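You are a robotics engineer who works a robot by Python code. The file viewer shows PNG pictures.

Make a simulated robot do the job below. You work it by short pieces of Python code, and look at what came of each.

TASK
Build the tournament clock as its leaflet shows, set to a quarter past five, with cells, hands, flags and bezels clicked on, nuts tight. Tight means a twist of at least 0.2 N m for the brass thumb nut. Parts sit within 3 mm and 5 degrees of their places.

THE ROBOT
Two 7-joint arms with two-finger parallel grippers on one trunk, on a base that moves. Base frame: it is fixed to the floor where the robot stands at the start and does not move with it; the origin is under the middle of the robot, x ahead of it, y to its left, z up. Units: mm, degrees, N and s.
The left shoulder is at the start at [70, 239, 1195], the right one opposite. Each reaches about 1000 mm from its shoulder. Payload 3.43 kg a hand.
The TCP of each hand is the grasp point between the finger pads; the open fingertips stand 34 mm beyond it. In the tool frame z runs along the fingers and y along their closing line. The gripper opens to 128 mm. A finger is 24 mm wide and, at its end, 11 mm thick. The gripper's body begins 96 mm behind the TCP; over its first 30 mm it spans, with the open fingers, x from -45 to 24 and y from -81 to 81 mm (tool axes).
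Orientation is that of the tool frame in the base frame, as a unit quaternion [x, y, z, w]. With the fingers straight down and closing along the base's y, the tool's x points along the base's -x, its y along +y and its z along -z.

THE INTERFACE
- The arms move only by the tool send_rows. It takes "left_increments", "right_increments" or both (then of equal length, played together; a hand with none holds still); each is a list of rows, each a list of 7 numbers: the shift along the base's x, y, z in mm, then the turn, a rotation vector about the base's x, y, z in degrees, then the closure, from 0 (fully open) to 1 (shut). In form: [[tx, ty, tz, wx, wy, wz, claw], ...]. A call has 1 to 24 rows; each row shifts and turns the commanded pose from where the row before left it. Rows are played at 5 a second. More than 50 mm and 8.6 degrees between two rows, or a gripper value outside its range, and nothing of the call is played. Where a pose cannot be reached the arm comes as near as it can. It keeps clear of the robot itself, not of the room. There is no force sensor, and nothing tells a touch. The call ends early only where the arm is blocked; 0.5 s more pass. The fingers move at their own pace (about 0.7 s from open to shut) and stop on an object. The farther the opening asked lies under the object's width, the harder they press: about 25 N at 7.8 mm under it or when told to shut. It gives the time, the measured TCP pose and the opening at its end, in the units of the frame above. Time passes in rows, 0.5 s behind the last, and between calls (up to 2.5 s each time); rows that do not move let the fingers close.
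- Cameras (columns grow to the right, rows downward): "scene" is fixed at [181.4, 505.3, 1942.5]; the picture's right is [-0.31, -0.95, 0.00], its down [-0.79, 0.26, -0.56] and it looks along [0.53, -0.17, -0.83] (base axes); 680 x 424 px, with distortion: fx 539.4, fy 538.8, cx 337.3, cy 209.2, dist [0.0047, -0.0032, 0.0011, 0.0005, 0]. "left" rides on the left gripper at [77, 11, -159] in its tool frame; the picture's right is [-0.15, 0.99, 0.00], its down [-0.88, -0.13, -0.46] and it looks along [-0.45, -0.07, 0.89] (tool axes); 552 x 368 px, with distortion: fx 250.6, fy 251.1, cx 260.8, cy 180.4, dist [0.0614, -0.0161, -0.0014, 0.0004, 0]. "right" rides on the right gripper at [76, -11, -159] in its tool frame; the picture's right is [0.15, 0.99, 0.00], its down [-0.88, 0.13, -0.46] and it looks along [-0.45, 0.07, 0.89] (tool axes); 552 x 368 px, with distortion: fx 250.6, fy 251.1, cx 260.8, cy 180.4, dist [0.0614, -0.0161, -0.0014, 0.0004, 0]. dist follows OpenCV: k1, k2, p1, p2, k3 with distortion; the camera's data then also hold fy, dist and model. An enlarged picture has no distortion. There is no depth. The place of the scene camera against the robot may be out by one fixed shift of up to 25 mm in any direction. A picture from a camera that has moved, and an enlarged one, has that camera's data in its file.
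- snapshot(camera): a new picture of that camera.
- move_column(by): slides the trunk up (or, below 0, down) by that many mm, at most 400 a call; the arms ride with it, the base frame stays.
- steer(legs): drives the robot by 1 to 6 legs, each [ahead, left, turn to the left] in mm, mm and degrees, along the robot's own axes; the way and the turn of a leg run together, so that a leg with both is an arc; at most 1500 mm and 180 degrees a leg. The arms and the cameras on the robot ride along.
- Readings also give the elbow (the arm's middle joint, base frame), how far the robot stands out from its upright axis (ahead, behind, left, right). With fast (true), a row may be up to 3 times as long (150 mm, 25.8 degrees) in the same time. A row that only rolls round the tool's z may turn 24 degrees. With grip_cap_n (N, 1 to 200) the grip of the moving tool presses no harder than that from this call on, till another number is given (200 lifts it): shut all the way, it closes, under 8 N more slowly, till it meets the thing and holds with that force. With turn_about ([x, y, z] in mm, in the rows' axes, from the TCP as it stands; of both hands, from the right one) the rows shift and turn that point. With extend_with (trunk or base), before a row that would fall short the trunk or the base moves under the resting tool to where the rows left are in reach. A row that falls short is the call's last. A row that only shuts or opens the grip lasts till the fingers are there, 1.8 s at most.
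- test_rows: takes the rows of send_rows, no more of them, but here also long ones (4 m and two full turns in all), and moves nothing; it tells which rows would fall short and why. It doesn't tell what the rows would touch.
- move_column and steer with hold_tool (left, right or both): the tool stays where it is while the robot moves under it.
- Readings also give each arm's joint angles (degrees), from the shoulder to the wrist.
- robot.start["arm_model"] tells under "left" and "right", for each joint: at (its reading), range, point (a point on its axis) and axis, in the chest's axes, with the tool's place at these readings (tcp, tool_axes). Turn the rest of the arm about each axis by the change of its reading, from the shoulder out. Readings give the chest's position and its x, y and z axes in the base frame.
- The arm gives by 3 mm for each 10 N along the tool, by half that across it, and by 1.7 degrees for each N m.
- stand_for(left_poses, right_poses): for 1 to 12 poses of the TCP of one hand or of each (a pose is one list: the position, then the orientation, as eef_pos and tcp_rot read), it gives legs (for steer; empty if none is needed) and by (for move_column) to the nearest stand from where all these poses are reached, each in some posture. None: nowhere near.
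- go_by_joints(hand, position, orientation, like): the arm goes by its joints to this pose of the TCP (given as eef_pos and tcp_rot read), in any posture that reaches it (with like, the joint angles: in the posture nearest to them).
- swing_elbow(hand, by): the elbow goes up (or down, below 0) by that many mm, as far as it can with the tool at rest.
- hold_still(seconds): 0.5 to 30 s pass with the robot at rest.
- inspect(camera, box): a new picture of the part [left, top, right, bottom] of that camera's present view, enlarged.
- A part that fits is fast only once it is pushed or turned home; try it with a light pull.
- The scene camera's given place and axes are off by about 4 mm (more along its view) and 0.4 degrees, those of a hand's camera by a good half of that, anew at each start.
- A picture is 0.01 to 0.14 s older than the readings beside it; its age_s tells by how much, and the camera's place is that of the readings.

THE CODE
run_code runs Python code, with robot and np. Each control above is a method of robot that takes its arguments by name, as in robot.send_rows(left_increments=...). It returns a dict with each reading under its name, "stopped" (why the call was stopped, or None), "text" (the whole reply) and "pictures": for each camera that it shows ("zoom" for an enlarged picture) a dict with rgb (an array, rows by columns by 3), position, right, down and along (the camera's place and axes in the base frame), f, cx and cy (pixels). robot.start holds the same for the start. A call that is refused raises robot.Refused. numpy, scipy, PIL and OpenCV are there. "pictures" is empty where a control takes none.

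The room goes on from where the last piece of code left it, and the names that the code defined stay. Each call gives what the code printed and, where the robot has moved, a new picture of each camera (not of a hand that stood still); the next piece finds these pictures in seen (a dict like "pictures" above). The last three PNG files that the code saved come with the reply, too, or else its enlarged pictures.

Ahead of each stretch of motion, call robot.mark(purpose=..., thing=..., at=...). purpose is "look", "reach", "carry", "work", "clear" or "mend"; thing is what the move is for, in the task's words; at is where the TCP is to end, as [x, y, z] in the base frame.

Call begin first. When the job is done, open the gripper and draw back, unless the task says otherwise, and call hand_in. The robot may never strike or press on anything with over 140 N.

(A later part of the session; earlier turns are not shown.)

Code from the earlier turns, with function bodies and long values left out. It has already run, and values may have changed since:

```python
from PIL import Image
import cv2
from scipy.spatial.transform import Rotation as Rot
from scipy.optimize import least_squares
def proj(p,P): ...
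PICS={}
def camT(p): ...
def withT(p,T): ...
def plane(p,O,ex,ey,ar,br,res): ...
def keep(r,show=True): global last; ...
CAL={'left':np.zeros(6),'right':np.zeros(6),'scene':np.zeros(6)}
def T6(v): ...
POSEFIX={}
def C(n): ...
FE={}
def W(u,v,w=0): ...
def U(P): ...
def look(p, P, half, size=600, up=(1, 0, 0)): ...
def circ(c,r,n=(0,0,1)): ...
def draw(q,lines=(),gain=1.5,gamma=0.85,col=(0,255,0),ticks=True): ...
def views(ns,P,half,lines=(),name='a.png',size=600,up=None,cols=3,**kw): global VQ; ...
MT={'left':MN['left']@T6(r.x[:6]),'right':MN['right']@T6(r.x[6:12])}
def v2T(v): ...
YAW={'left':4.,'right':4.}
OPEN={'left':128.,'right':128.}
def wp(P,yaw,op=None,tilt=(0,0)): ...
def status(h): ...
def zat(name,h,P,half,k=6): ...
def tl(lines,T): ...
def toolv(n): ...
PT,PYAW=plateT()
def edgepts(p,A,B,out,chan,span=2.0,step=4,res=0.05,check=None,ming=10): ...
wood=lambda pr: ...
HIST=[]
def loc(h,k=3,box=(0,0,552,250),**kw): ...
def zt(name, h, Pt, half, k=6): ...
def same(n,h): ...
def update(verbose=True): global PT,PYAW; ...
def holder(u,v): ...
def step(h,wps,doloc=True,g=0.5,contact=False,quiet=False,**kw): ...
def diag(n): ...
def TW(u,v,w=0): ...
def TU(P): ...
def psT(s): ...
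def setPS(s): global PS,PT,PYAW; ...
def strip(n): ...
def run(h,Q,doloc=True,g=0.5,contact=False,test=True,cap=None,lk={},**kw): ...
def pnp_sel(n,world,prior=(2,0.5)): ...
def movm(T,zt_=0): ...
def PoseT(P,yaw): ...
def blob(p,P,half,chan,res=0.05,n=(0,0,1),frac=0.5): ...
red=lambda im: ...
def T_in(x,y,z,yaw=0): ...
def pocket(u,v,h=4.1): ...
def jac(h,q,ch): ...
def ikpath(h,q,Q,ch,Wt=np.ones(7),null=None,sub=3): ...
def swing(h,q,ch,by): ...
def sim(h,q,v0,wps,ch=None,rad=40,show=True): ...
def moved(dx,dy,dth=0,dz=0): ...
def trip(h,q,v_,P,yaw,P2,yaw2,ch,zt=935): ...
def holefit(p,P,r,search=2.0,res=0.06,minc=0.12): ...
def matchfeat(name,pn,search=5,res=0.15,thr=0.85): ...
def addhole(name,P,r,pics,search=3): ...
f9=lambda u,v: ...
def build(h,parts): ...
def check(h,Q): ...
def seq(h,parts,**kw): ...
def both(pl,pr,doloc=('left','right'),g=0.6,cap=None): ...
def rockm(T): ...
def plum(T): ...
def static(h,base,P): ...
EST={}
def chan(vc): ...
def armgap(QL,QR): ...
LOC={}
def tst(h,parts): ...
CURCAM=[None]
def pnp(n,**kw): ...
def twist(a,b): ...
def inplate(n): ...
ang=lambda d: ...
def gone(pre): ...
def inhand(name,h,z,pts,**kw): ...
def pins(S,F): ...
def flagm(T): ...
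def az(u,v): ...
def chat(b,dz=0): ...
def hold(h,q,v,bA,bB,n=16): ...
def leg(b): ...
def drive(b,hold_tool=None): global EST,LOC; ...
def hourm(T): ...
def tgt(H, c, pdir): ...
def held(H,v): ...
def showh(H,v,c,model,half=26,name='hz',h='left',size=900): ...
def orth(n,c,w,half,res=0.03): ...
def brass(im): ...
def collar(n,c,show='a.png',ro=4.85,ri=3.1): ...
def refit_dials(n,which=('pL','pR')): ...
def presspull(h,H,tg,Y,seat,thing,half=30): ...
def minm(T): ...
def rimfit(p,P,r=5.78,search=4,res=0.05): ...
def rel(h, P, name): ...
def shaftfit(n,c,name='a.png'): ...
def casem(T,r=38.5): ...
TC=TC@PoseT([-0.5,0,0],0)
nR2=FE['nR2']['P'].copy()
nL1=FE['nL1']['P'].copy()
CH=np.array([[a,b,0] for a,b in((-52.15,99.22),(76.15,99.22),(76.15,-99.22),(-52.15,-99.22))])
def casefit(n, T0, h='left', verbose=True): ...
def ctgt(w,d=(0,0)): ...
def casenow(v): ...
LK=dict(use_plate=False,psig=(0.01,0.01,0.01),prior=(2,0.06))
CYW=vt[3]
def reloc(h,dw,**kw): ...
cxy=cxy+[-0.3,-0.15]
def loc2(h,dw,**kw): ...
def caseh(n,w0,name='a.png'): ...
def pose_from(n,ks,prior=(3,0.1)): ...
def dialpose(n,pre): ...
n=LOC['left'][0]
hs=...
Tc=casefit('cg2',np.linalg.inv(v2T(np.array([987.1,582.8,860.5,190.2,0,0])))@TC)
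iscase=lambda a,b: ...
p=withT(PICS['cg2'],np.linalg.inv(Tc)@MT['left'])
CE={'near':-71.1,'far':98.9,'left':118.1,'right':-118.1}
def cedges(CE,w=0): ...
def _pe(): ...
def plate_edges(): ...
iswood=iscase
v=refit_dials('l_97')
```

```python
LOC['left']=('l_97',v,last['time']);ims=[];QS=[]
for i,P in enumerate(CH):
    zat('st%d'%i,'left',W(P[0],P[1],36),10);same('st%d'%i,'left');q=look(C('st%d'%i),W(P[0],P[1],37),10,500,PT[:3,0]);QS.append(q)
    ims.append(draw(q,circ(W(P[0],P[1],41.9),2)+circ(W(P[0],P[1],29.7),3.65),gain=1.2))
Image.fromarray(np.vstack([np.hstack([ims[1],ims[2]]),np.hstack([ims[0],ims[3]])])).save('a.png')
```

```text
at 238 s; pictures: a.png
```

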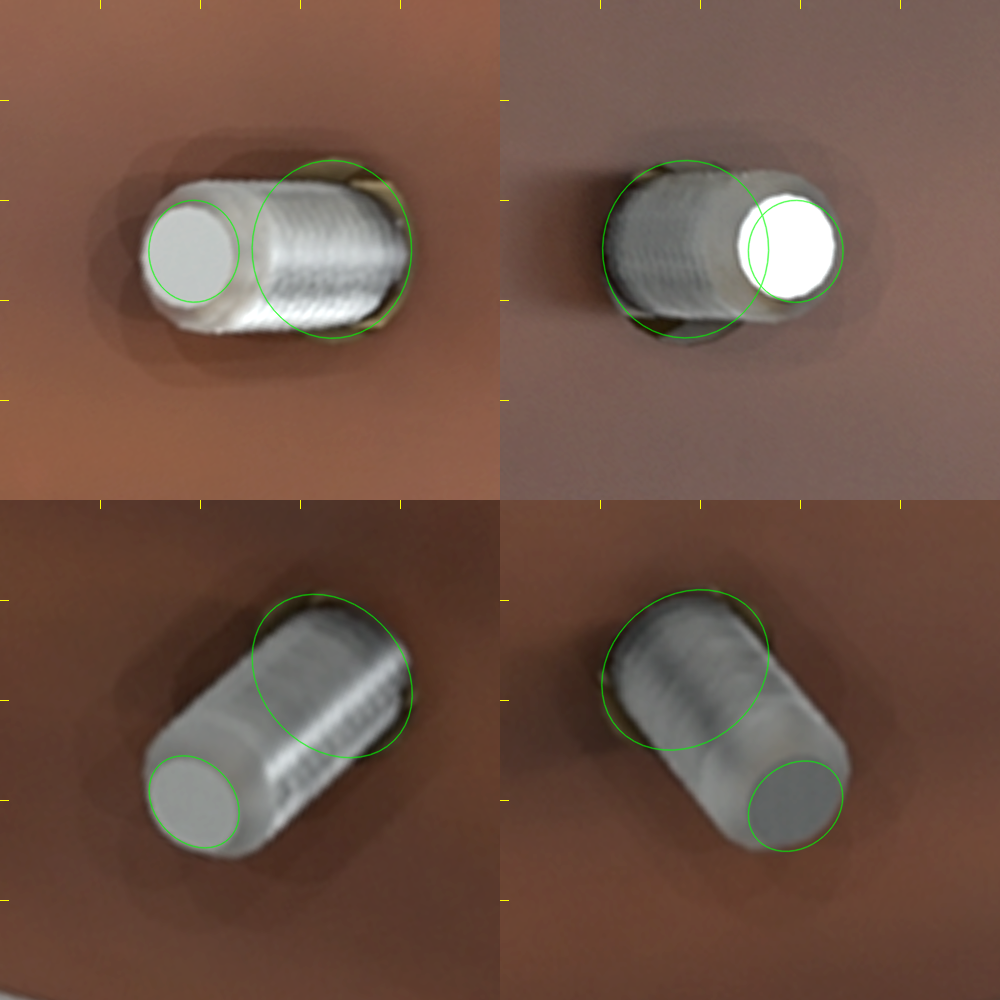

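```python
ST={'NL':CH[0,:2]+[0,0],'FL':CH[1,:2]+[-0.2,0],'FR':CH[2,:2]+[0.2,0.3],'NR':CH[3,:2]+[0,0]}
def nutfit(p,P,search=2.5,ap=12.55,res=0.06,show=None):
    # 12-gon outline of a nut's top face: centre, angle of a flat's normal mod 30, apothem, from the sides that are silhouettes
    P=np.array(P,float);half=ap+search+2.5;im=plane(p,P,[1,0,0],[0,1,0],(-half,half+res/2),(-half,half+res/2),res).astype(np.float32)
    b=cv2.GaussianBlur((im[...,1]-im[...,2])/(im[...,1]+im[...,2]+10),(0,0),0.12/res)
    S=lambda x,y:cv2.remap(b,((x+half)/res).astype(np.float32),((y+half)/res).astype(np.float32),cv2.INTER_LINEAR)
    m=holefit(p,P,3.25,search,minc=0.08);c=np.zeros(2) if m is None else m[0][:2]-P[:2]
    cd=p['position'][:2]-P[:2];ca=np.arctan2(cd[1],cd[0]);th=ca+np.radians(np.arange(95,266,1.5));rr=np.arange(ap-1.5,ap+2,0.03)
    pr=S(c[0]+np.cos(th)[:,None]*rr,c[1]+np.sin(th)[:,None]*rr);g=-np.gradient(pr,axis=1);w=np.clip(g-0.6*g.max(1,keepdims=True),0,None);re=(w*rr).sum(1)/(w.sum(1)+1e-9);ok=(g.max(1)>0.004)&(pr[:,:8].mean(1)>0.25)
    X=c+re[:,None]*np.c_[np.cos(th),np.sin(th)];X=X[ok]
    def f(x):
        d=X-x[:2];a=np.arctan2(d[:,1],d[:,0])-np.radians(x[2]);a=(a+np.pi/12)%(np.pi/6)-np.pi/12
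        return np.r_[(np.linalg.norm(d,axis=1)*np.cos(a)-x[3])/0.05,(x[:2]-c)/(0.05 if m is not None else 2),(x[3]-ap)/0.1]
    r=min((least_squares(f,[*c,a0,ap],loss='cauchy') for a0 in np.arange(0,30,3.)),key=lambda r:r.cost);x=r.x
    print('nut',P+[*x[:2],0],'hole',None if m is None else np.round([*m[0][:2],m[1]],2),'angle %.1f ap %.2f n %d rms %.2f'%(x[2]%30,x[3],len(X),np.sqrt(np.median(r.fun**2))*0.05))
    return P+[*x[:2],0],x[2]%30,x[3]
def nutm(T):
    a=np.radians(15+30*np.arange(13));return tl([np.c_[13*np.cos(a),13*np.sin(a),0*a],np.c_[13*np.cos(a),13*np.sin(a),0*a-10]]+circ((0,0,0),3.25),T)
_,aR,_=nutfit(C('nh'),nR2)
for n in ('l_59','l_76','N3a'):
    try: _,aL,_=nutfit(C(n),nL1)
    except Exception as e: print(n,e)
```

```text
nut [874.53   9.15 817.95] hole [874.48   9.21   3.37] angle 7.0 ap 12.52 n 114 rms 0.01
nut [750.36 606.69 817.71] hole [750.5  606.71   3.29] angle 6.4 ap 12.48 n 114 rms 0.03
nut [750.25 606.55 817.71] hole [750.51 606.77   3.38] angle 6.3 ap 12.82 n 88 rms 0.02
nut [750.3  606.74 817.71] hole [750.47 606.81   3.36] angle 6.5 ap 12.58 n 114 rms 0.01
at 238 s; pictures: none, as the robot has not moved
```

```python
robot.mark(purpose='reach',thing='brass thumb nut',at=[*nR2[:2],840.5])
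c=HIST[-1][2][:6];EST['left']=c+0.5*(LOC['left'][1]-c)
pl=[([wp(W(5,40,114),195,38),wp([nL1[0]-8,nL1[1]-45,918],242,40),wp([*nL1[:2],885],246.4,40),wp([*nL1[:2],862],246.4,40)],dict(rad=28))]
pr=[([wp([*nR2[:2],856],97,38),wp([*nR2[:2],840.5],97,38)],dict(n=6,rad=8))]
both(pl,pr,doloc=('left','right'),g=0.55)
def nut_in_hand(h,z,name):
    zt(name,h,[0,0,z],24);pp=withT(PICS[name],np.linalg.inv(T_in(0,0,z))@MT[h]);c,a,ap=nutfit(pp,[0,0,0]);a=(a+15)%30-15
    H=dict(f=c[0],l=c[1],a=a,z=z);views([withT(PICS[name],MT[h])],[0,0,z],24,nutm(T_in(-c[0],c[1],z,a)),size=700,up=np.array([-1,0,0.]),name=name+'.png');print(H);return H
vr=LOC['right'][1];NH={'right':nut_in_hand('right',vr[2]-nR2[2],'nr')}
```

```text
left predicted q [ 73.  73. -98.  95. -98.  66.  75.] elbow [ 441.  618. 1240.] wall min 50 tightest j4 4
left at [747.56 605.19 861.14 246.21   0.02   0.2 ] plate [ 97.33 308.53  50.2 ] open 39.0 elbow [440.2, 618.4, 1237.9] q [74.0, 73.3, -99.2, 95.5, -97.7, 66.1, 74.9]
l_98 pts 3 edge 0 fix [ 1.22 -2.77 -0.87 -0.    0.05  0.06] PS [-0.68  0.16 -0.12] res 0.97 tip sd (plate,world) [0.87 0.42 0.28 0.09 0.13 0.28]
l_98 tool [750.25 606.87 860.63 246.18  -0.02   0.14] plate [100.24 309.79  49.69] yaw rel 237.65
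left 11 rows; miss [-0.24  0.13 -1.37 -0.22 -0.02  0.14]
right at [875.71  10.3  840.1   96.82   0.11   0.15] plate [ 135.87 -298.79   29.16] open 38.4 elbow [960.6, -276.4, 1240.1] q [85.9, 20.0, -120.2, 112.6, -107.3, 62.8, -163.6]
r_99 pts 10 edge 0 fix [ 0.45 -0.56 -1.16  0.04  0.02 -0.05] PS [-0.68  0.16 -0.12] res 0.34 tip sd (plate,world) [0.84 0.47 0.19 0.07 0.1  0.19]
r_99 tool [875.53   9.08 840.83  96.87   0.08   0.14] plate [ 135.51 -299.97   29.89] yaw rel 88.34
right 11 rows; miss [ 0.93 -0.19  0.33 -0.13  0.08  0.14]
nut [-0.    0.83  0.  ] hole [0.18 0.93 3.36] angle 29.9 ap 12.63 n 114 rms 0.02
{'f': np.float64(-0.003586857655603403), 'l': np.float64(0.8276911481073908), 'a': np.float64(-0.0965252954904372), 'z': np.float64(22.876877602823015)}
at 241 s; pictures: scene, right, left, nr.png
```

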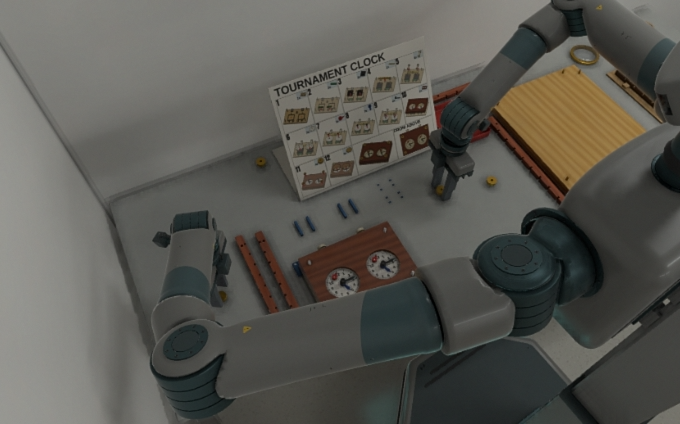

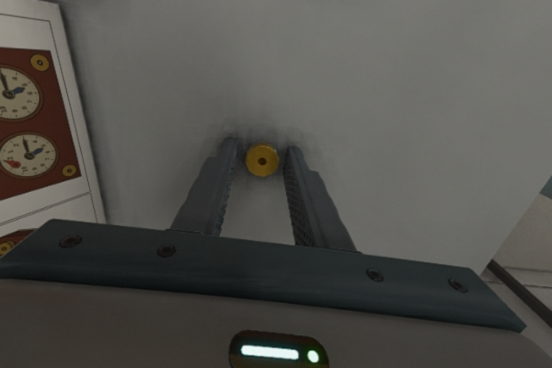

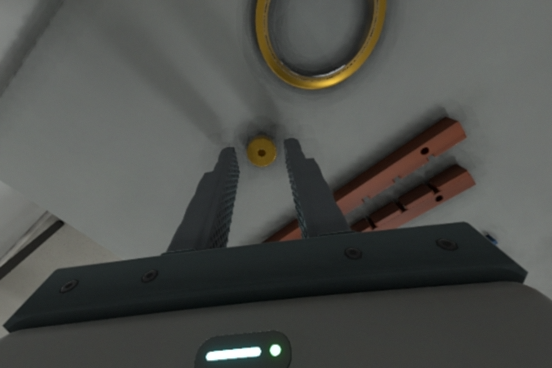

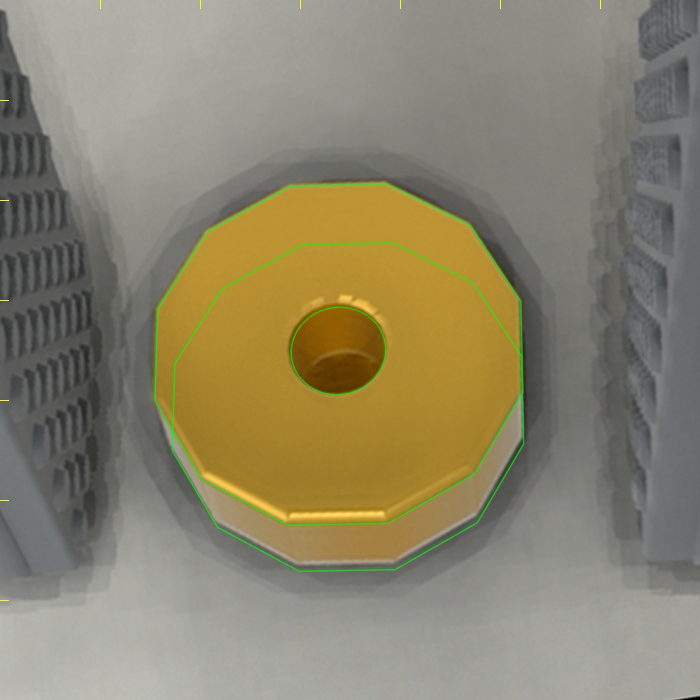

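```python
gone('nR2')
both([([wp([*nL1[:2],840.5],246.4,38)],dict(n=3))],[('grip',0)],doloc=('left',),g=0.6,cap=25)
vl=LOC['left'][1];NH['left']=nut_in_hand('left',vl[2]-nL1[2],'nl');NH['right']=nut_in_hand('right',NH['right']['z'],'nr')
```

```text
left predicted q [  72.   72. -100.   94.  -98.   64.   75.] elbow [ 447.  617. 1230.] wall min 55 tightest j3 47
left at [748.61 606.43 840.3  246.25   0.12   0.16] plate [ 98.55 309.6   29.36] open 39.0 elbow [445.8, 615.9, 1230.3] q [72.0, 72.2, -99.6, 93.8, -98.2, 63.9, 74.7]
l_100 pts 3 edge 0 fix [ 0.51 -1.73 -1.16 -0.01  0.04  0.1 ] PS [-0.68  0.16 -0.12] res 0.77 tip sd (plate,world) [0.87 0.42 0.26 0.07 0.14 0.26]
l_100 tool [750.24 607.81 840.55 246.18   0.06   0.1 ] plate [100.37 310.72  29.61] yaw rel 237.66
left 3 rows; miss [-0.12  1.07  0.05 -0.22  0.06  0.1 ]
right at [875.49  10.14 840.24  96.83   0.05   0.2 ] plate [ 135.63 -298.91   29.3 ] open 23.2 elbow [960.6, -276.4, 1240.1] q [85.9, 20.0, -120.2, 112.6, -107.2, 62.8, -163.6]
right 3 rows; miss [ 0.54  0.97 -0.44 -0.1   0.01  0.12]
nut [0.95 0.77 0.  ] hole [0.94 0.68 3.49] angle 0.1 ap 12.51 n 114 rms 0.01
{'f': np.float64(0.9524214009242167), 'l': np.float64(0.7733921957149956), 'a': np.float64(0.10555447594439826), 'z': np.float64(22.841653056328482)}
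nut [-0.05 -0.07  0.  ] hole [ 0.05 -0.01  3.37] angle 20.5 ap 12.60 n 114 rms 0.02
{'f': np.float64(-0.049509126205296815), 'l': np.float64(-0.07374506231555912), 'a': np.float64(-9.469372412546875), 'z': np.float64(22.876877602823015)}
at 242 s; pictures: scene, right, left, nl.png, nr.png
```

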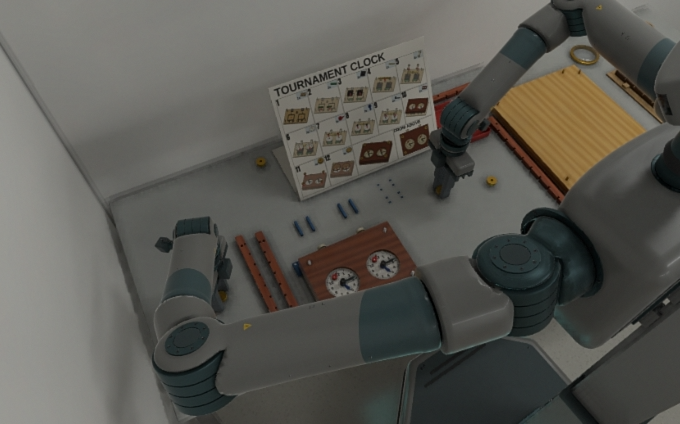

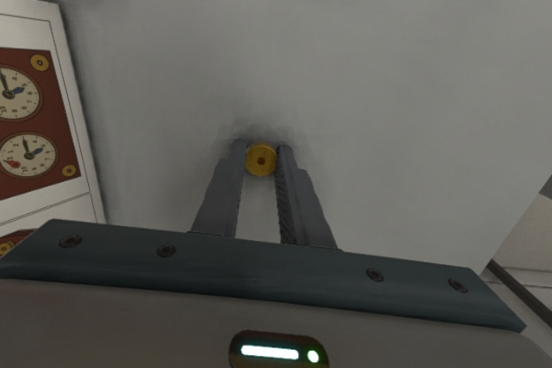

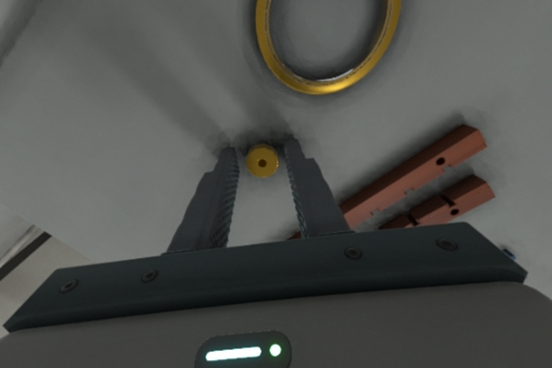

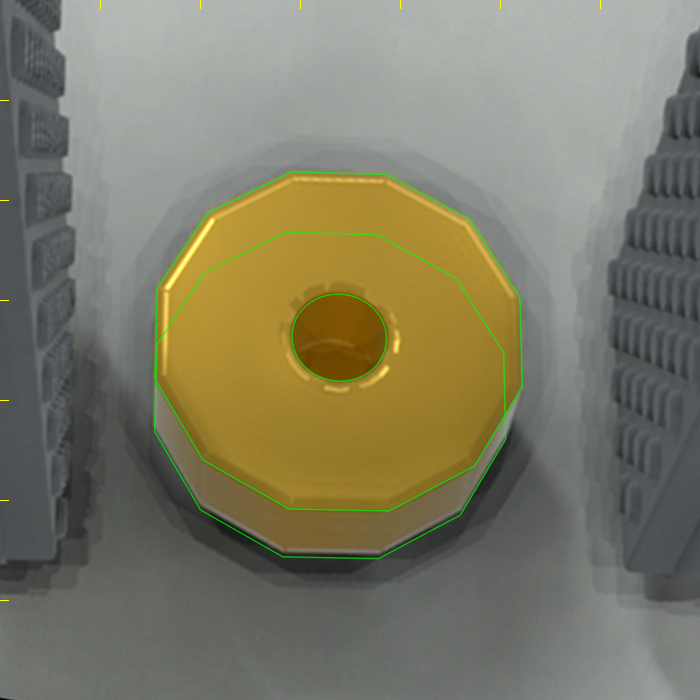

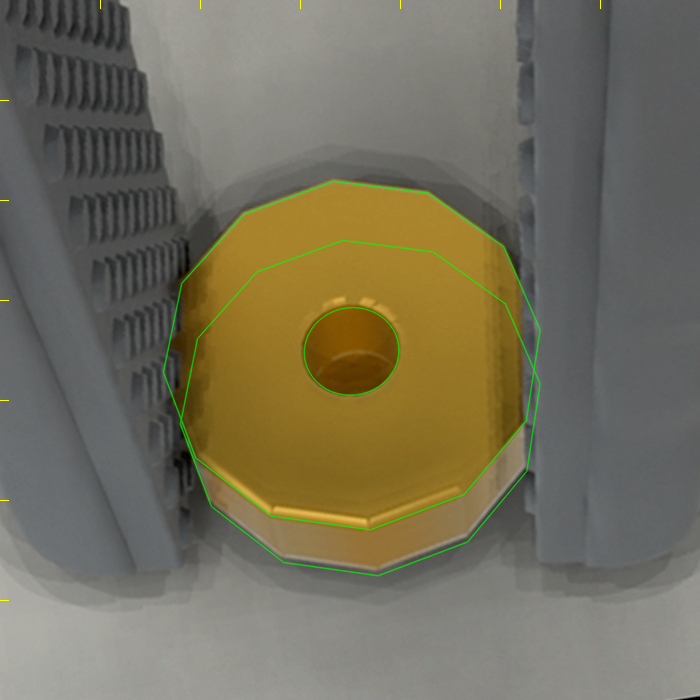

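```python
H=NH['right'];tg=ST['FR'].copy()
q,_=sim('right',np.array(last['right_joint angles']),EST['right'],[wp([*nR2[:2],880],97),wp(W(*tg,105),100),wp(W(*tg,85),100)])
YR=100+(q[6]+166);print(YR)
robot.mark(purpose='carry',thing='brass thumb nut',at=list(W(*tg,80)))
pr=[([wp([*nR2[:2],875],97),wp([nR2[0]-20,nR2[1]+45,915],97),wp(W(tg[0],tg[1]-5,104),YR),wp(W(*tg,85),YR)],dict(rad=22))]
pl=[([wp([*nL1[:2],840.5],246.2,38)],dict(n=1)),('grip',38),('grip',38),('grip',0)]
EST['left'][:2]=EST['left'][:2]+0.25*(vl[:2]-HIST[-2][2][:2])
gone('nL1')
both(pl,pr,doloc=('right',),g=0.55,cap=25)
NH['left']=nut_in_hand('left',NH['left']['z'],'nl')
def shown(h,v,c,name='a.png'):
    T=held(NH[h],v);print('nut top',U(T[:3,3]),'bottom',U((T@[0,0,-17.3,1])[:3]),'stud',c);zat('nz',h,W(*c,45),30);same('nz',h)
    views(['nz'],W(*c,45),30,nutm(T)+circ(W(*c,41.7),2)+circ(W(*c,29.7),3.65),size=800,name=name)
diag(LOC['right'][0]);shown('right',LOC['right'][1],tg)
```

```text
q [  87.   -6. -111.   99.  -96.   70. -158.] elbow [ 920.  -87. 1254.] wall min 825 end 825 tightest j7 8 err 4 rows 8
107.51539208119448
left predicted q [  72.   72. -100.   94.  -98.   64.   75.] elbow [ 446.  617. 1230.] wall min 57 tightest j3 47
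left at [749.33 604.08 841.23 246.16  -0.18  -0.14] plate [ 98.91 307.17  30.28] open 24.9 elbow [448.6, 614.0, 1235.3] q [70.4, 71.9, -98.7, 93.3, -98.6, 62.9, 74.6]
left 8 rows; miss [-1.57 -2.48  0.73 -0.04 -0.18 -0.14]
right at [787.84 198.4  894.57 107.42   0.09  -0.06] plate [ 76.86 -99.74  83.63] open 23.2 elbow [921.1, -87.8, 1258.8] q [86.7, -5.8, -112.4, 98.5, -97.2, 68.8, -165.6]
r_101 pts 12 edge 18 fix [-0.06  1.6  -0.09  0.01 -0.06  0.01] PS [-0.43  0.68 -0.15] res 0.68 tip sd (plate,world) [0.15 0.18 0.13 0.09 0.13 0.13]
r_101 tool [787.45 199.72 895.37 107.39   0.1   -0.11] plate [ 76.47 -98.85  84.42] yaw rel 98.89
right 8 rows; miss [ 0.32  0.54 -0.58 -0.13  0.1  -0.11]
nut [-0.25 -0.06  0.  ] hole [-0.32 -0.15  3.52] angle 0.3 ap 12.46 n 114 rms 0.01
{'f': np.float64(-0.2541581463759625), 'l': np.float64(-0.06044681170158681), 'a': np.float64(0.32433918561020647), 'z': np.float64(22.841653056328482)}
jFR [-0.01  0.13]; jNR [-0.02 -0.2 ]; pR4 [-0.03  0.04]; pR5 [-0.01  0.01]; pR6 [-0.01  0.  ]; pR7 [ 0.   -0.03]; 
near 22 0.01 -0.03 -0.06; far 3 0.36 0.36 0.36; 
nut top [ 76.6  -98.85  61.55] bottom [ 76.64 -98.83  44.25] stud [ 76.35 -98.92]
at 244 s; pictures: scene, right, left, nl.png, a.png
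```

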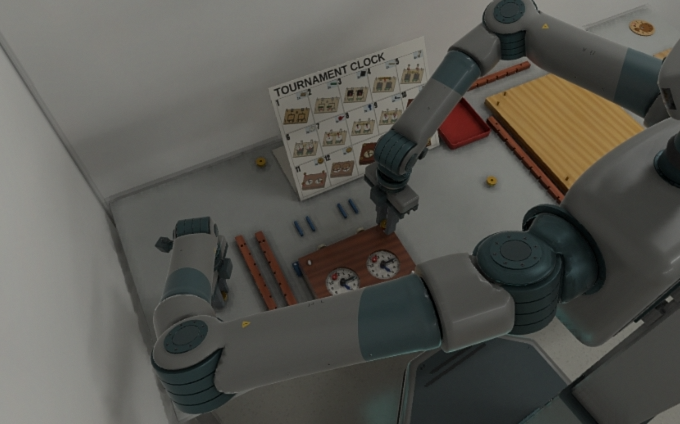

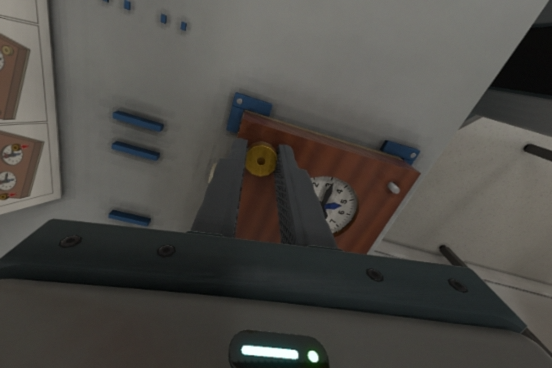

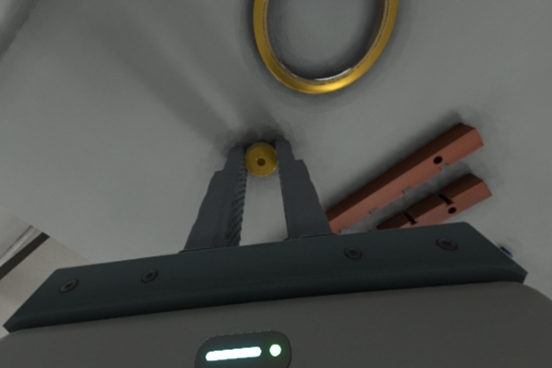

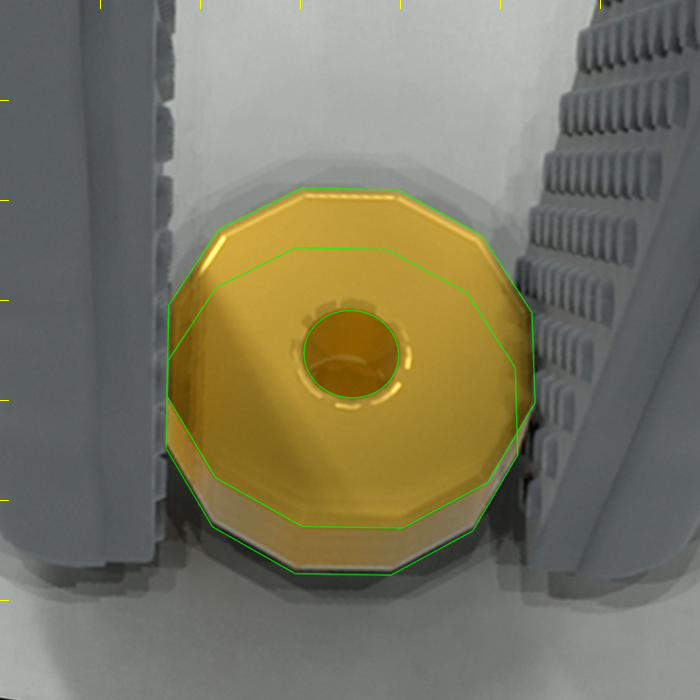

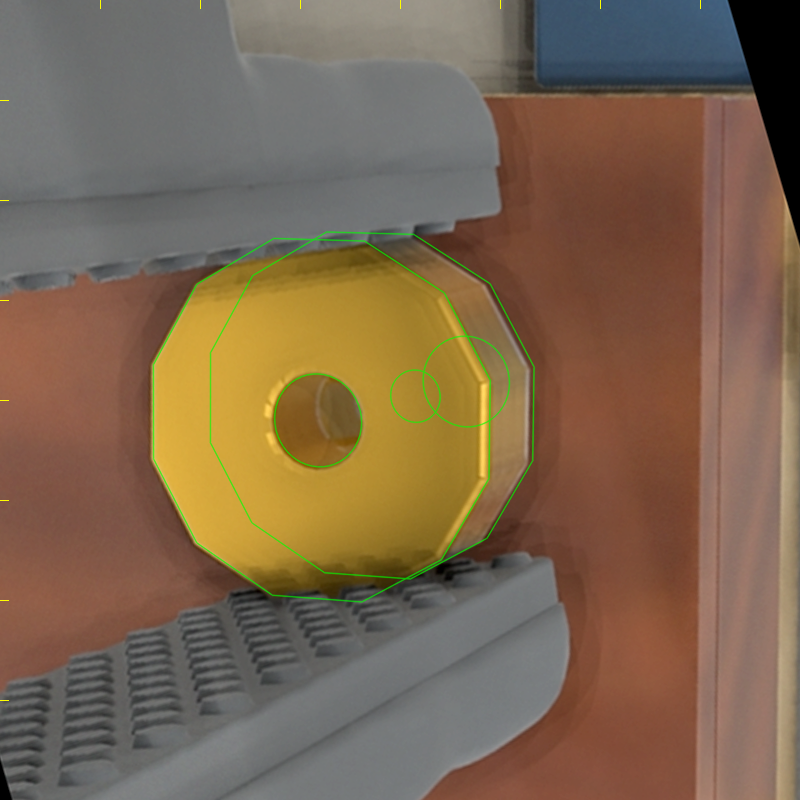

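```python
zat('k1','right',W(*ST['NR'],36),22);same('k1','right')
V=views(['k1','nz'],W(*ST['NR'],36),22,circ(W(*ST['NR'],41.7),2)+casem(PoseT(W(0,0,29.7),PYAW),39),size=700,cols=1) if False else None
a=draw(look(C('k1'),W(*ST['NR'],36),22,700,PT[:3,0]),circ(W(*ST['NR'],41.7),2)+casem(PoseT(W(0,0,29.7),PYAW),39))
b=draw(look(C('nz'),W(86,-110,29.7),22,700,PT[:3,0]),casem(PoseT(W(0,0,29.7),PYAW),39))
Image.fromarray(np.hstack([a,b])).save('a.png')
```

```text
at 244 s; pictures: a.png
```

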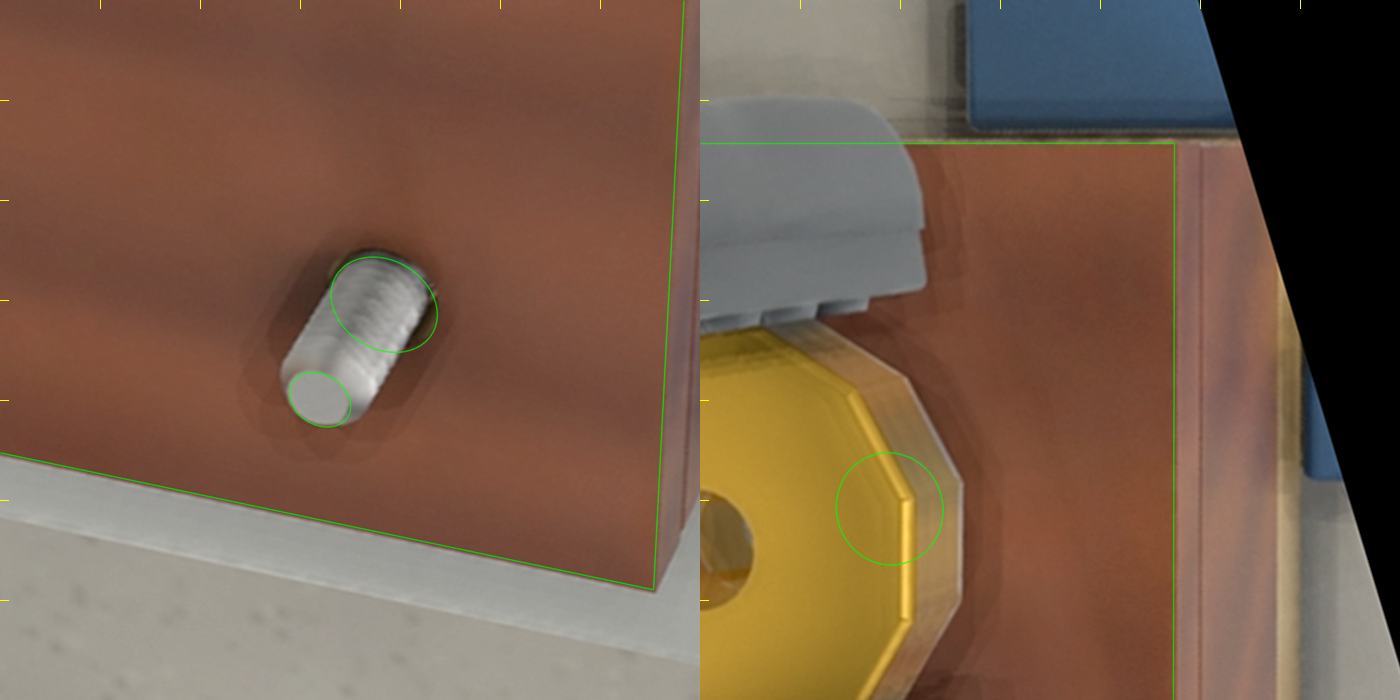

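```python
v=seq('right',[([wp(W(*tg,78.5),YR)],dict(n=3))],contact=True)
shown('right',v,tg)
print(last["right joints allow a turn about the tool's z of"])
print(robot.test_rows(right_increments=[[0,0,0,0,0,-23.5,1]]*14)['text'][:400])
```

```text
right at [786.64 198.21 890.56 107.41   0.09  -0.09] plate [  75.44 -100.22   79.61] open 23.2 elbow [917.1, -86.2, 1254.8] q [86.2, -5.9, -112.8, 98.2, -97.7, 68.5, -165.5]
r_102 pts 11 edge 17 fix [-0.54  1.07  0.86  0.01 -0.01  0.07] PS [-0.37  0.75 -0.17] res 0.61 tip sd (plate,world) [0.13 0.17 0.1  0.09 0.11 0.1 ]
r_102 tool [786.58 199.65 890.27 107.35   0.07  -0.08] plate [ 75.56 -98.84  79.33] yaw rel 98.86
3 rows; miss(plate axes) [-0.75  0.14  0.83 -0.17  0.07 -0.08]
nut top [ 75.68 -98.85  56.45] bottom [ 75.7  -98.83  39.15] stud [ 76.35 -98.92]
[360.0, 0.0]
every row is in reach
at 245 s; pictures: scene, right, a.png
```

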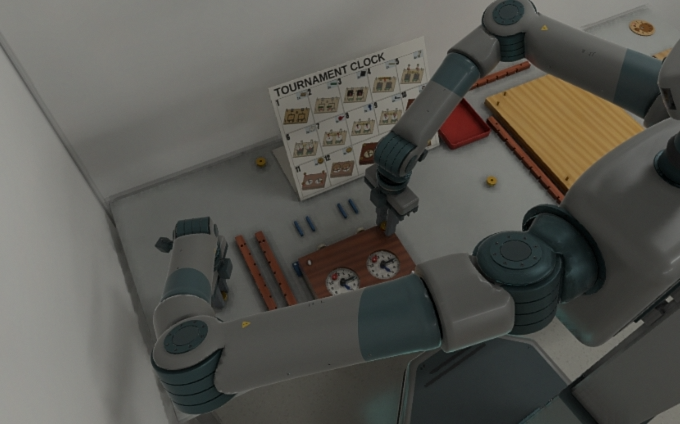

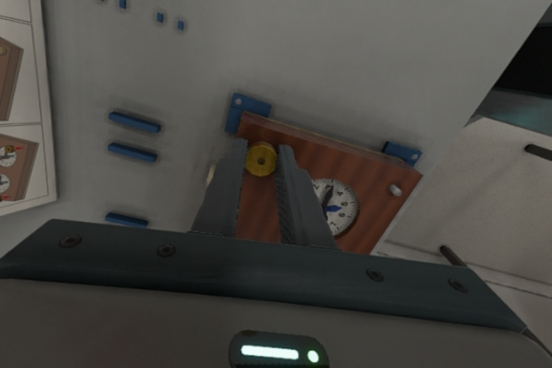

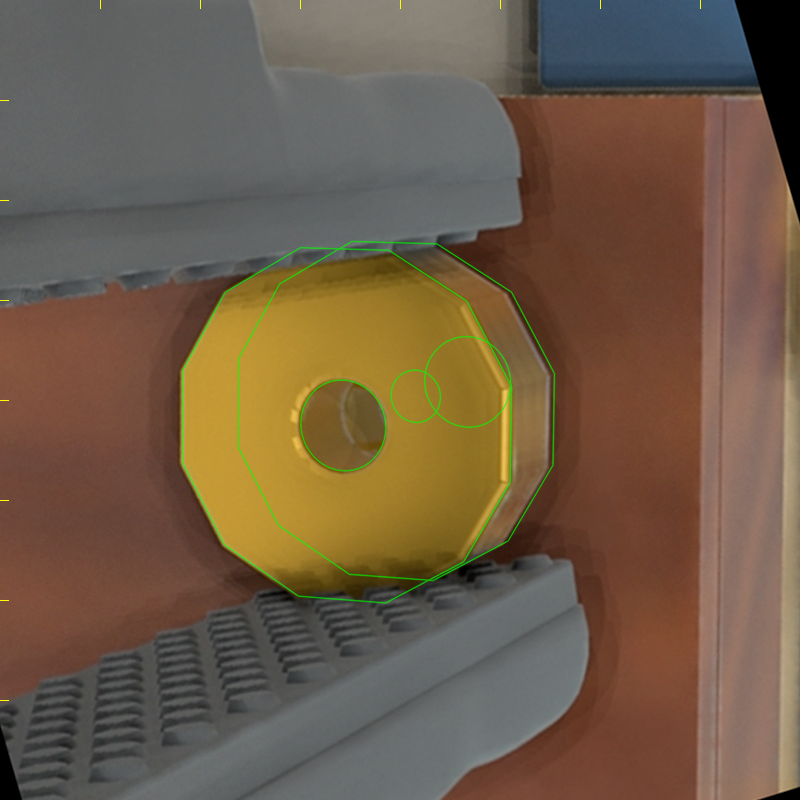

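```python
robot.mark(purpose='work',thing='brass thumb nut',at=list(W(*tg,70)))
t_=tg+[0.5,0]
v=seq('right',[([wp(W(*t_,76.2),YR)],dict(n=1))],contact=True)
shown('right',v,tg)
```

```text
right at [787.6  199.87 888.42 107.42   0.18  -0.01] plate [ 76.6  -98.78  77.48] open 23.2 elbow [916.2, -88.9, 1253.3] q [86.0, -5.9, -112.9, 98.0, -97.8, 68.4, -165.7]
r_103 pts 11 edge 16 fix [ 0.01 -0.1   0.25  0.1  -0.03  0.05] PS [-0.38  0.76 -0.19] res 0.53 tip sd (plate,world) [0.13 0.17 0.1  0.09 0.1  0.1 ]
r_103 tool [787.78 199.68 888.01 107.36   0.09  -0.06] plate [ 76.79 -98.98  77.07] yaw rel 98.90
1 rows; miss(plate axes) [-0.1  -0.07  0.87 -0.15  0.09 -0.06]
nut top [ 76.9  -98.98  54.2 ] bottom [ 76.92 -98.96  36.9 ] stud [ 76.35 -98.92]
at 246 s; pictures: scene, a.png
```

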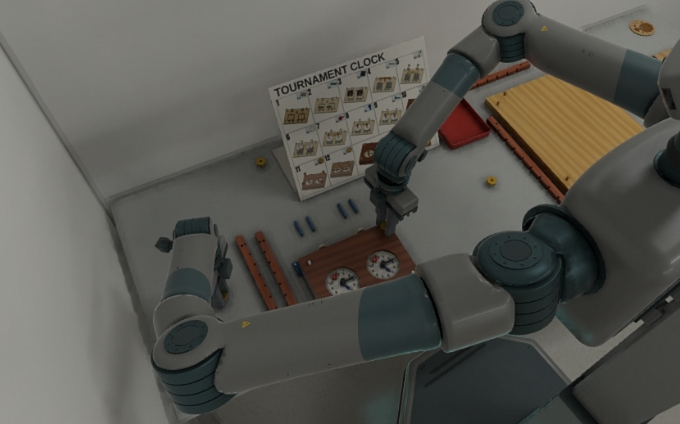

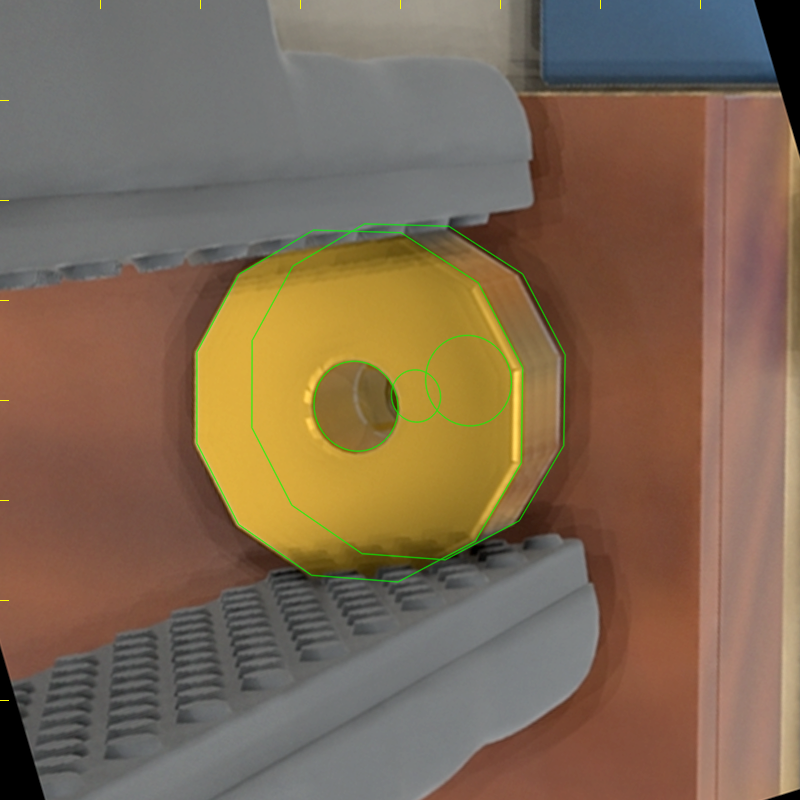

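```python
t_=tg+[0.2,0]
v=seq('right',[([wp(W(*t_,73.0),YR)],dict(n=2))],contact=True)
shown('right',v,tg)
```

```text
right at [787.48 199.14 885.44 107.33  -0.02   0.11] plate [ 76.41 -99.46  74.5 ] open 23.2 elbow [915.5, -87.0, 1250.6] q [85.7, -6.0, -113.2, 97.7, -97.9, 68.3, -165.7]
r_104 pts 10 edge 15 fix [ 0.69  0.09  1.22  0.05 -0.08 -0.03] PS [-0.62  0.66 -0.31] res 0.65 tip sd (plate,world) [0.13 0.19 0.09 0.1  0.09 0.09]
r_104 tool [786.86 199.41 884.33 107.33  -0.03   0.01] plate [ 76.3  -98.84  73.39] yaw rel 98.99
2 rows; miss(plate axes) [-0.71 -0.19  0.39 -0.19 -0.03  0.01]
nut top [ 76.38 -98.89  50.51] bottom [ 76.37 -98.9   33.21] stud [ 76.35 -98.92]
at 247 s; pictures: scene, right, a.png
```

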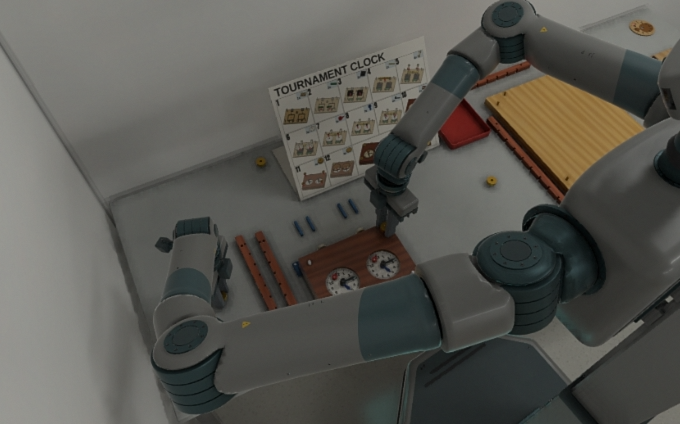

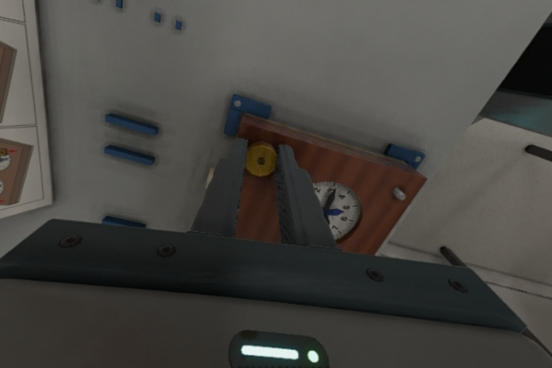

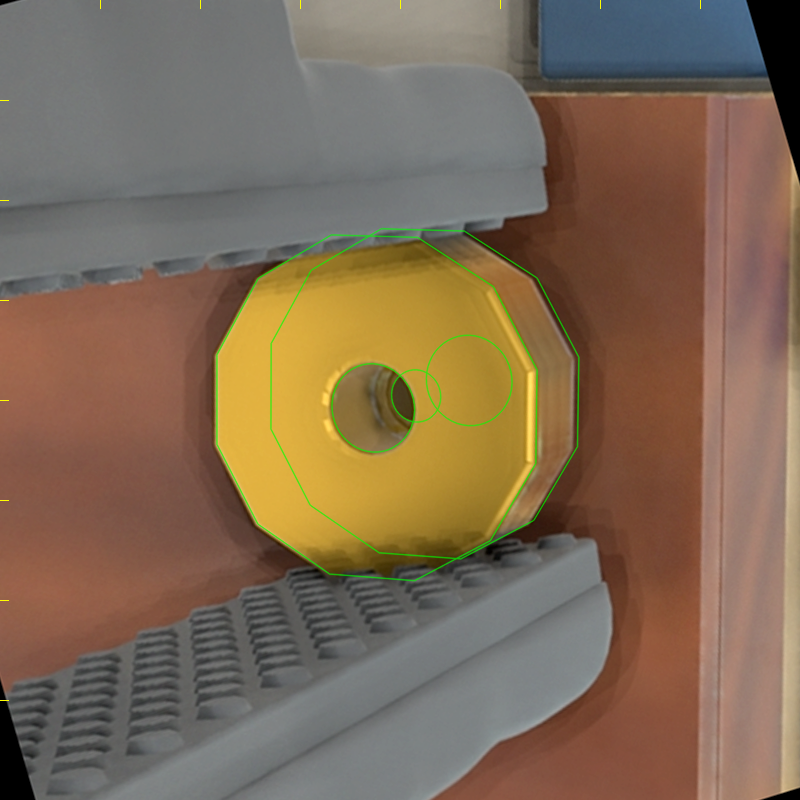

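```python
v=seq('right',[([wp(W(*tg,70.2),YR)],dict(n=2))],contact=True)
shown('right',v,tg)
```

```text
right at [787.45 199.14 885.39 107.35   0.05   0.04] plate [ 76.84 -99.19  74.45] open 23.2 elbow [915.5, -87.0, 1250.6] q [85.7, -6.0, -113.2, 97.8, -98.1, 68.3, -165.7]
r_105 pts 10 edge 15 fix [ 0.73  0.1   1.16  0.05 -0.07 -0.01] PS [-0.63  0.64 -0.32] res 0.59 tip sd (plate,world) [0.13 0.17 0.1  0.1  0.09 0.1 ]
r_105 tool [786.79 199.34 884.33 107.33   0.03  -0.05] plate [ 76.25 -98.87  73.39] yaw rel 99.00
2 rows; miss(plate axes) [-0.13  0.02  3.19 -0.19  0.03 -0.05]
nut top [ 76.36 -98.9   50.51] bottom [ 76.37 -98.89  33.21] stud [ 76.35 -98.92]
at 247 s; pictures: scene, a.png
```

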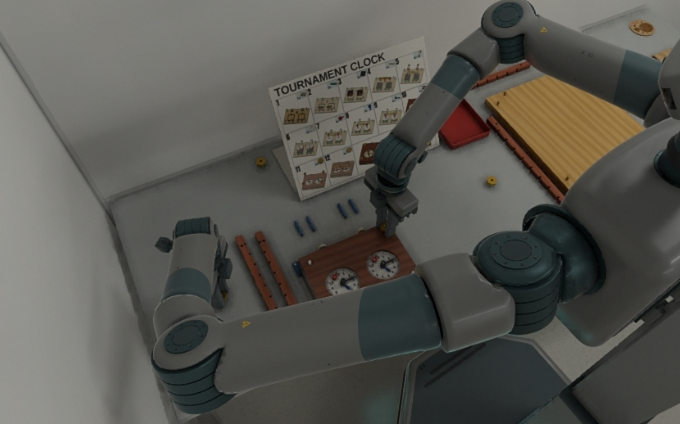

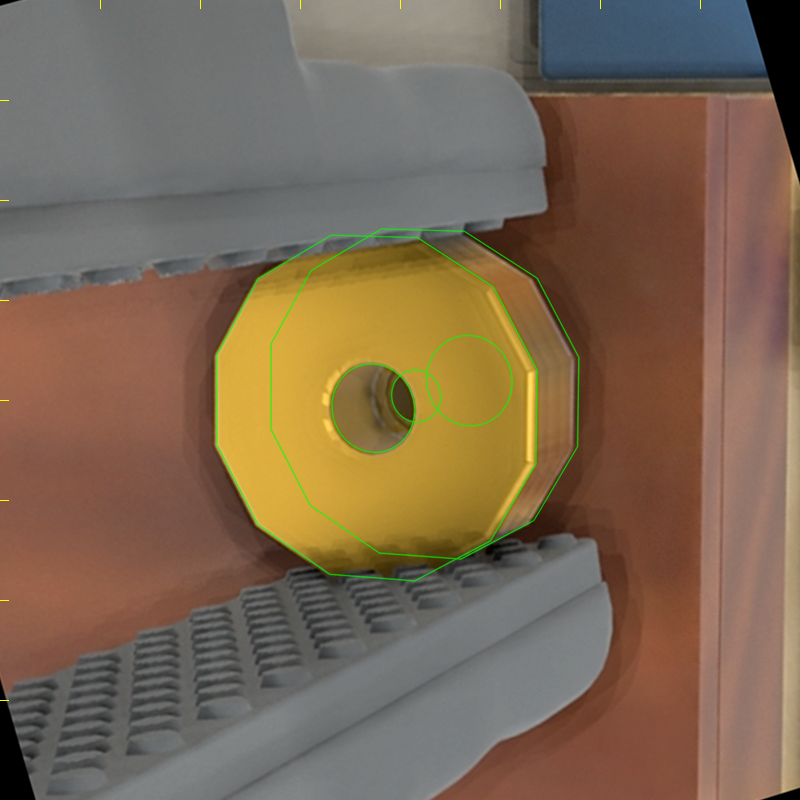

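```python
def roll(h,deg,op=None,step=23.6,show=True):
    n=int(np.ceil(abs(deg)/step-1e-6));op=OPEN[h] if op is None else op
    r=keep(robot.send_rows(**{h+'_increments':[[0,0,0,0,0,deg/n,float(np.clip(1-op/128,0,1))]]*n}),False)
    if r['stopped']: print(r['text'])
    OPEN[h]=op;YAW[h]+=deg;EST[h][3]+=deg;LOC[h]=None
    return status(h)
def nutstate(h,c,name='a.png'):
    v=loc(h);z=NH[h]['z'];H=nut_in_hand(h,z,'n'+h[0]);NH[h]=H;T=held(H,v)
    print('cmd yaw %.1f tool yaw %.1f nut angle %.1f'%(EST[h][3],v[3],v[3]+H['a']),'nut top',U(T[:3,3]),'stud',c,'cmd w %.2f'%U(EST[h][:3])[2]);return v
roll('right',-165);v=nutstate('right',tg)
```

```text
right at [786.17 199.58 884.14 -57.15  -0.18  -0.06] plate [ 75.67 -98.55  73.19] open 23.1 elbow [918.0, -108.1, 1189.1] q [77.2, -3.0, -103.3, 98.1, -104.8, 79.5, -3.5]
r_106 pts 11 edge 50 fix [ 0.15  0.47  0.39  0.01 -0.02  0.02] PS [-0.93  0.51 -0.38] res 0.28 tip sd (plate,world) [0.05 0.07 0.1  0.25 0.18 0.1 ]
r_106 tool [786.61 199.21 883.99 -57.18  -0.18  -0.05] plate [ 76.46 -98.75  73.04] yaw rel -65.45
nut [-0.13  0.03  0.  ] hole [ 0.1  -0.    3.47] angle 20.7 ap 12.60 n 114 rms 0.03
{'f': np.float64(-0.12682741551419802), 'l': np.float64(0.0333084572871555), 'a': np.float64(-9.269241896509357), 'z': np.float64(22.876877602823015)}
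cmd yaw -57.5 tool yaw -57.2 nut angle -66.5 nut top [ 76.44 -98.7   50.17] stud [ 76.35 -98.92] cmd w 70.20
at 249 s; pictures: scene, right, nr.png
```

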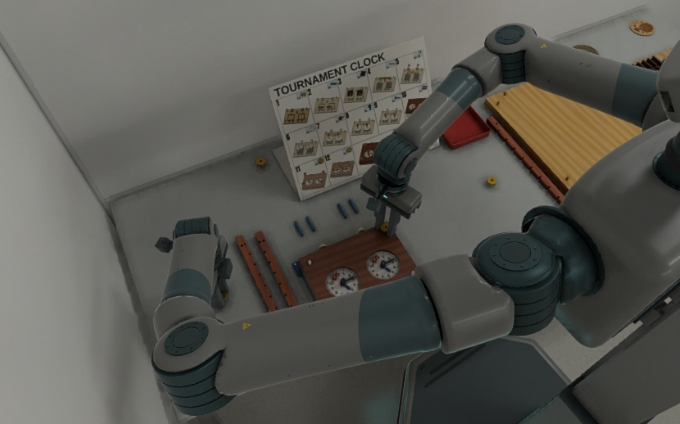

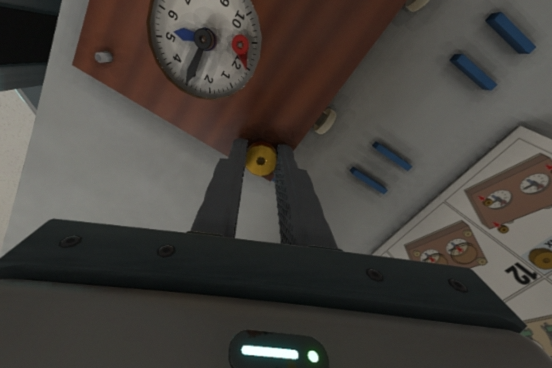

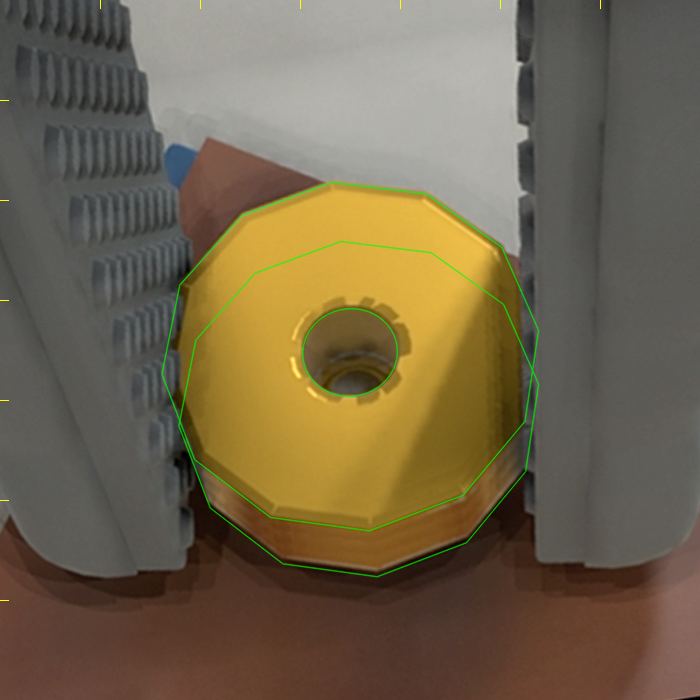

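```python
roll('right',-165);v=nutstate('right',tg);print(last["right joints allow a turn about the tool's z of"])
```

```text
right at [ 787.09  198.56  883.47 -222.36    0.15    0.05] plate [ 76.84 -99.47  72.53] open 23.1 elbow [880.5, -128.4, 1083.8] q [60.6, -1.7, -85.3, 98.2, -119.0, 98.9, 154.1]
r_107 pts 3 edge 1 fix [-0.08  0.3   0.36 -0.01 -0.05  0.03] PS [-0.57  0.59 -0.33] res 0.42 tip sd (plate,world) [0.17 0.2  0.29 0.09 0.09 0.29]
r_107 tool [ 786.84  199.    883.29 -222.42    0.17    0.04] plate [ 76.2  -99.16  72.35] yaw rel -230.74
nut [ 0.23 -0.18  0.  ] hole [ 0.06 -0.05  3.37] angle 21.5 ap 12.59 n 114 rms 0.07
{'f': np.float64(0.2315384205892829), 'l': np.float64(-0.18267082177284344), 'a': np.float64(-8.511970408693685), 'z': np.float64(22.876877602823015)}
cmd yaw -222.5 tool yaw -222.4 nut angle -230.9 nut top [ 76.19 -98.79  49.48] stud [ 76.35 -98.92] cmd w 70.20
[30.0, -330.0]
at 251 s; pictures: scene, right, nr.png
```

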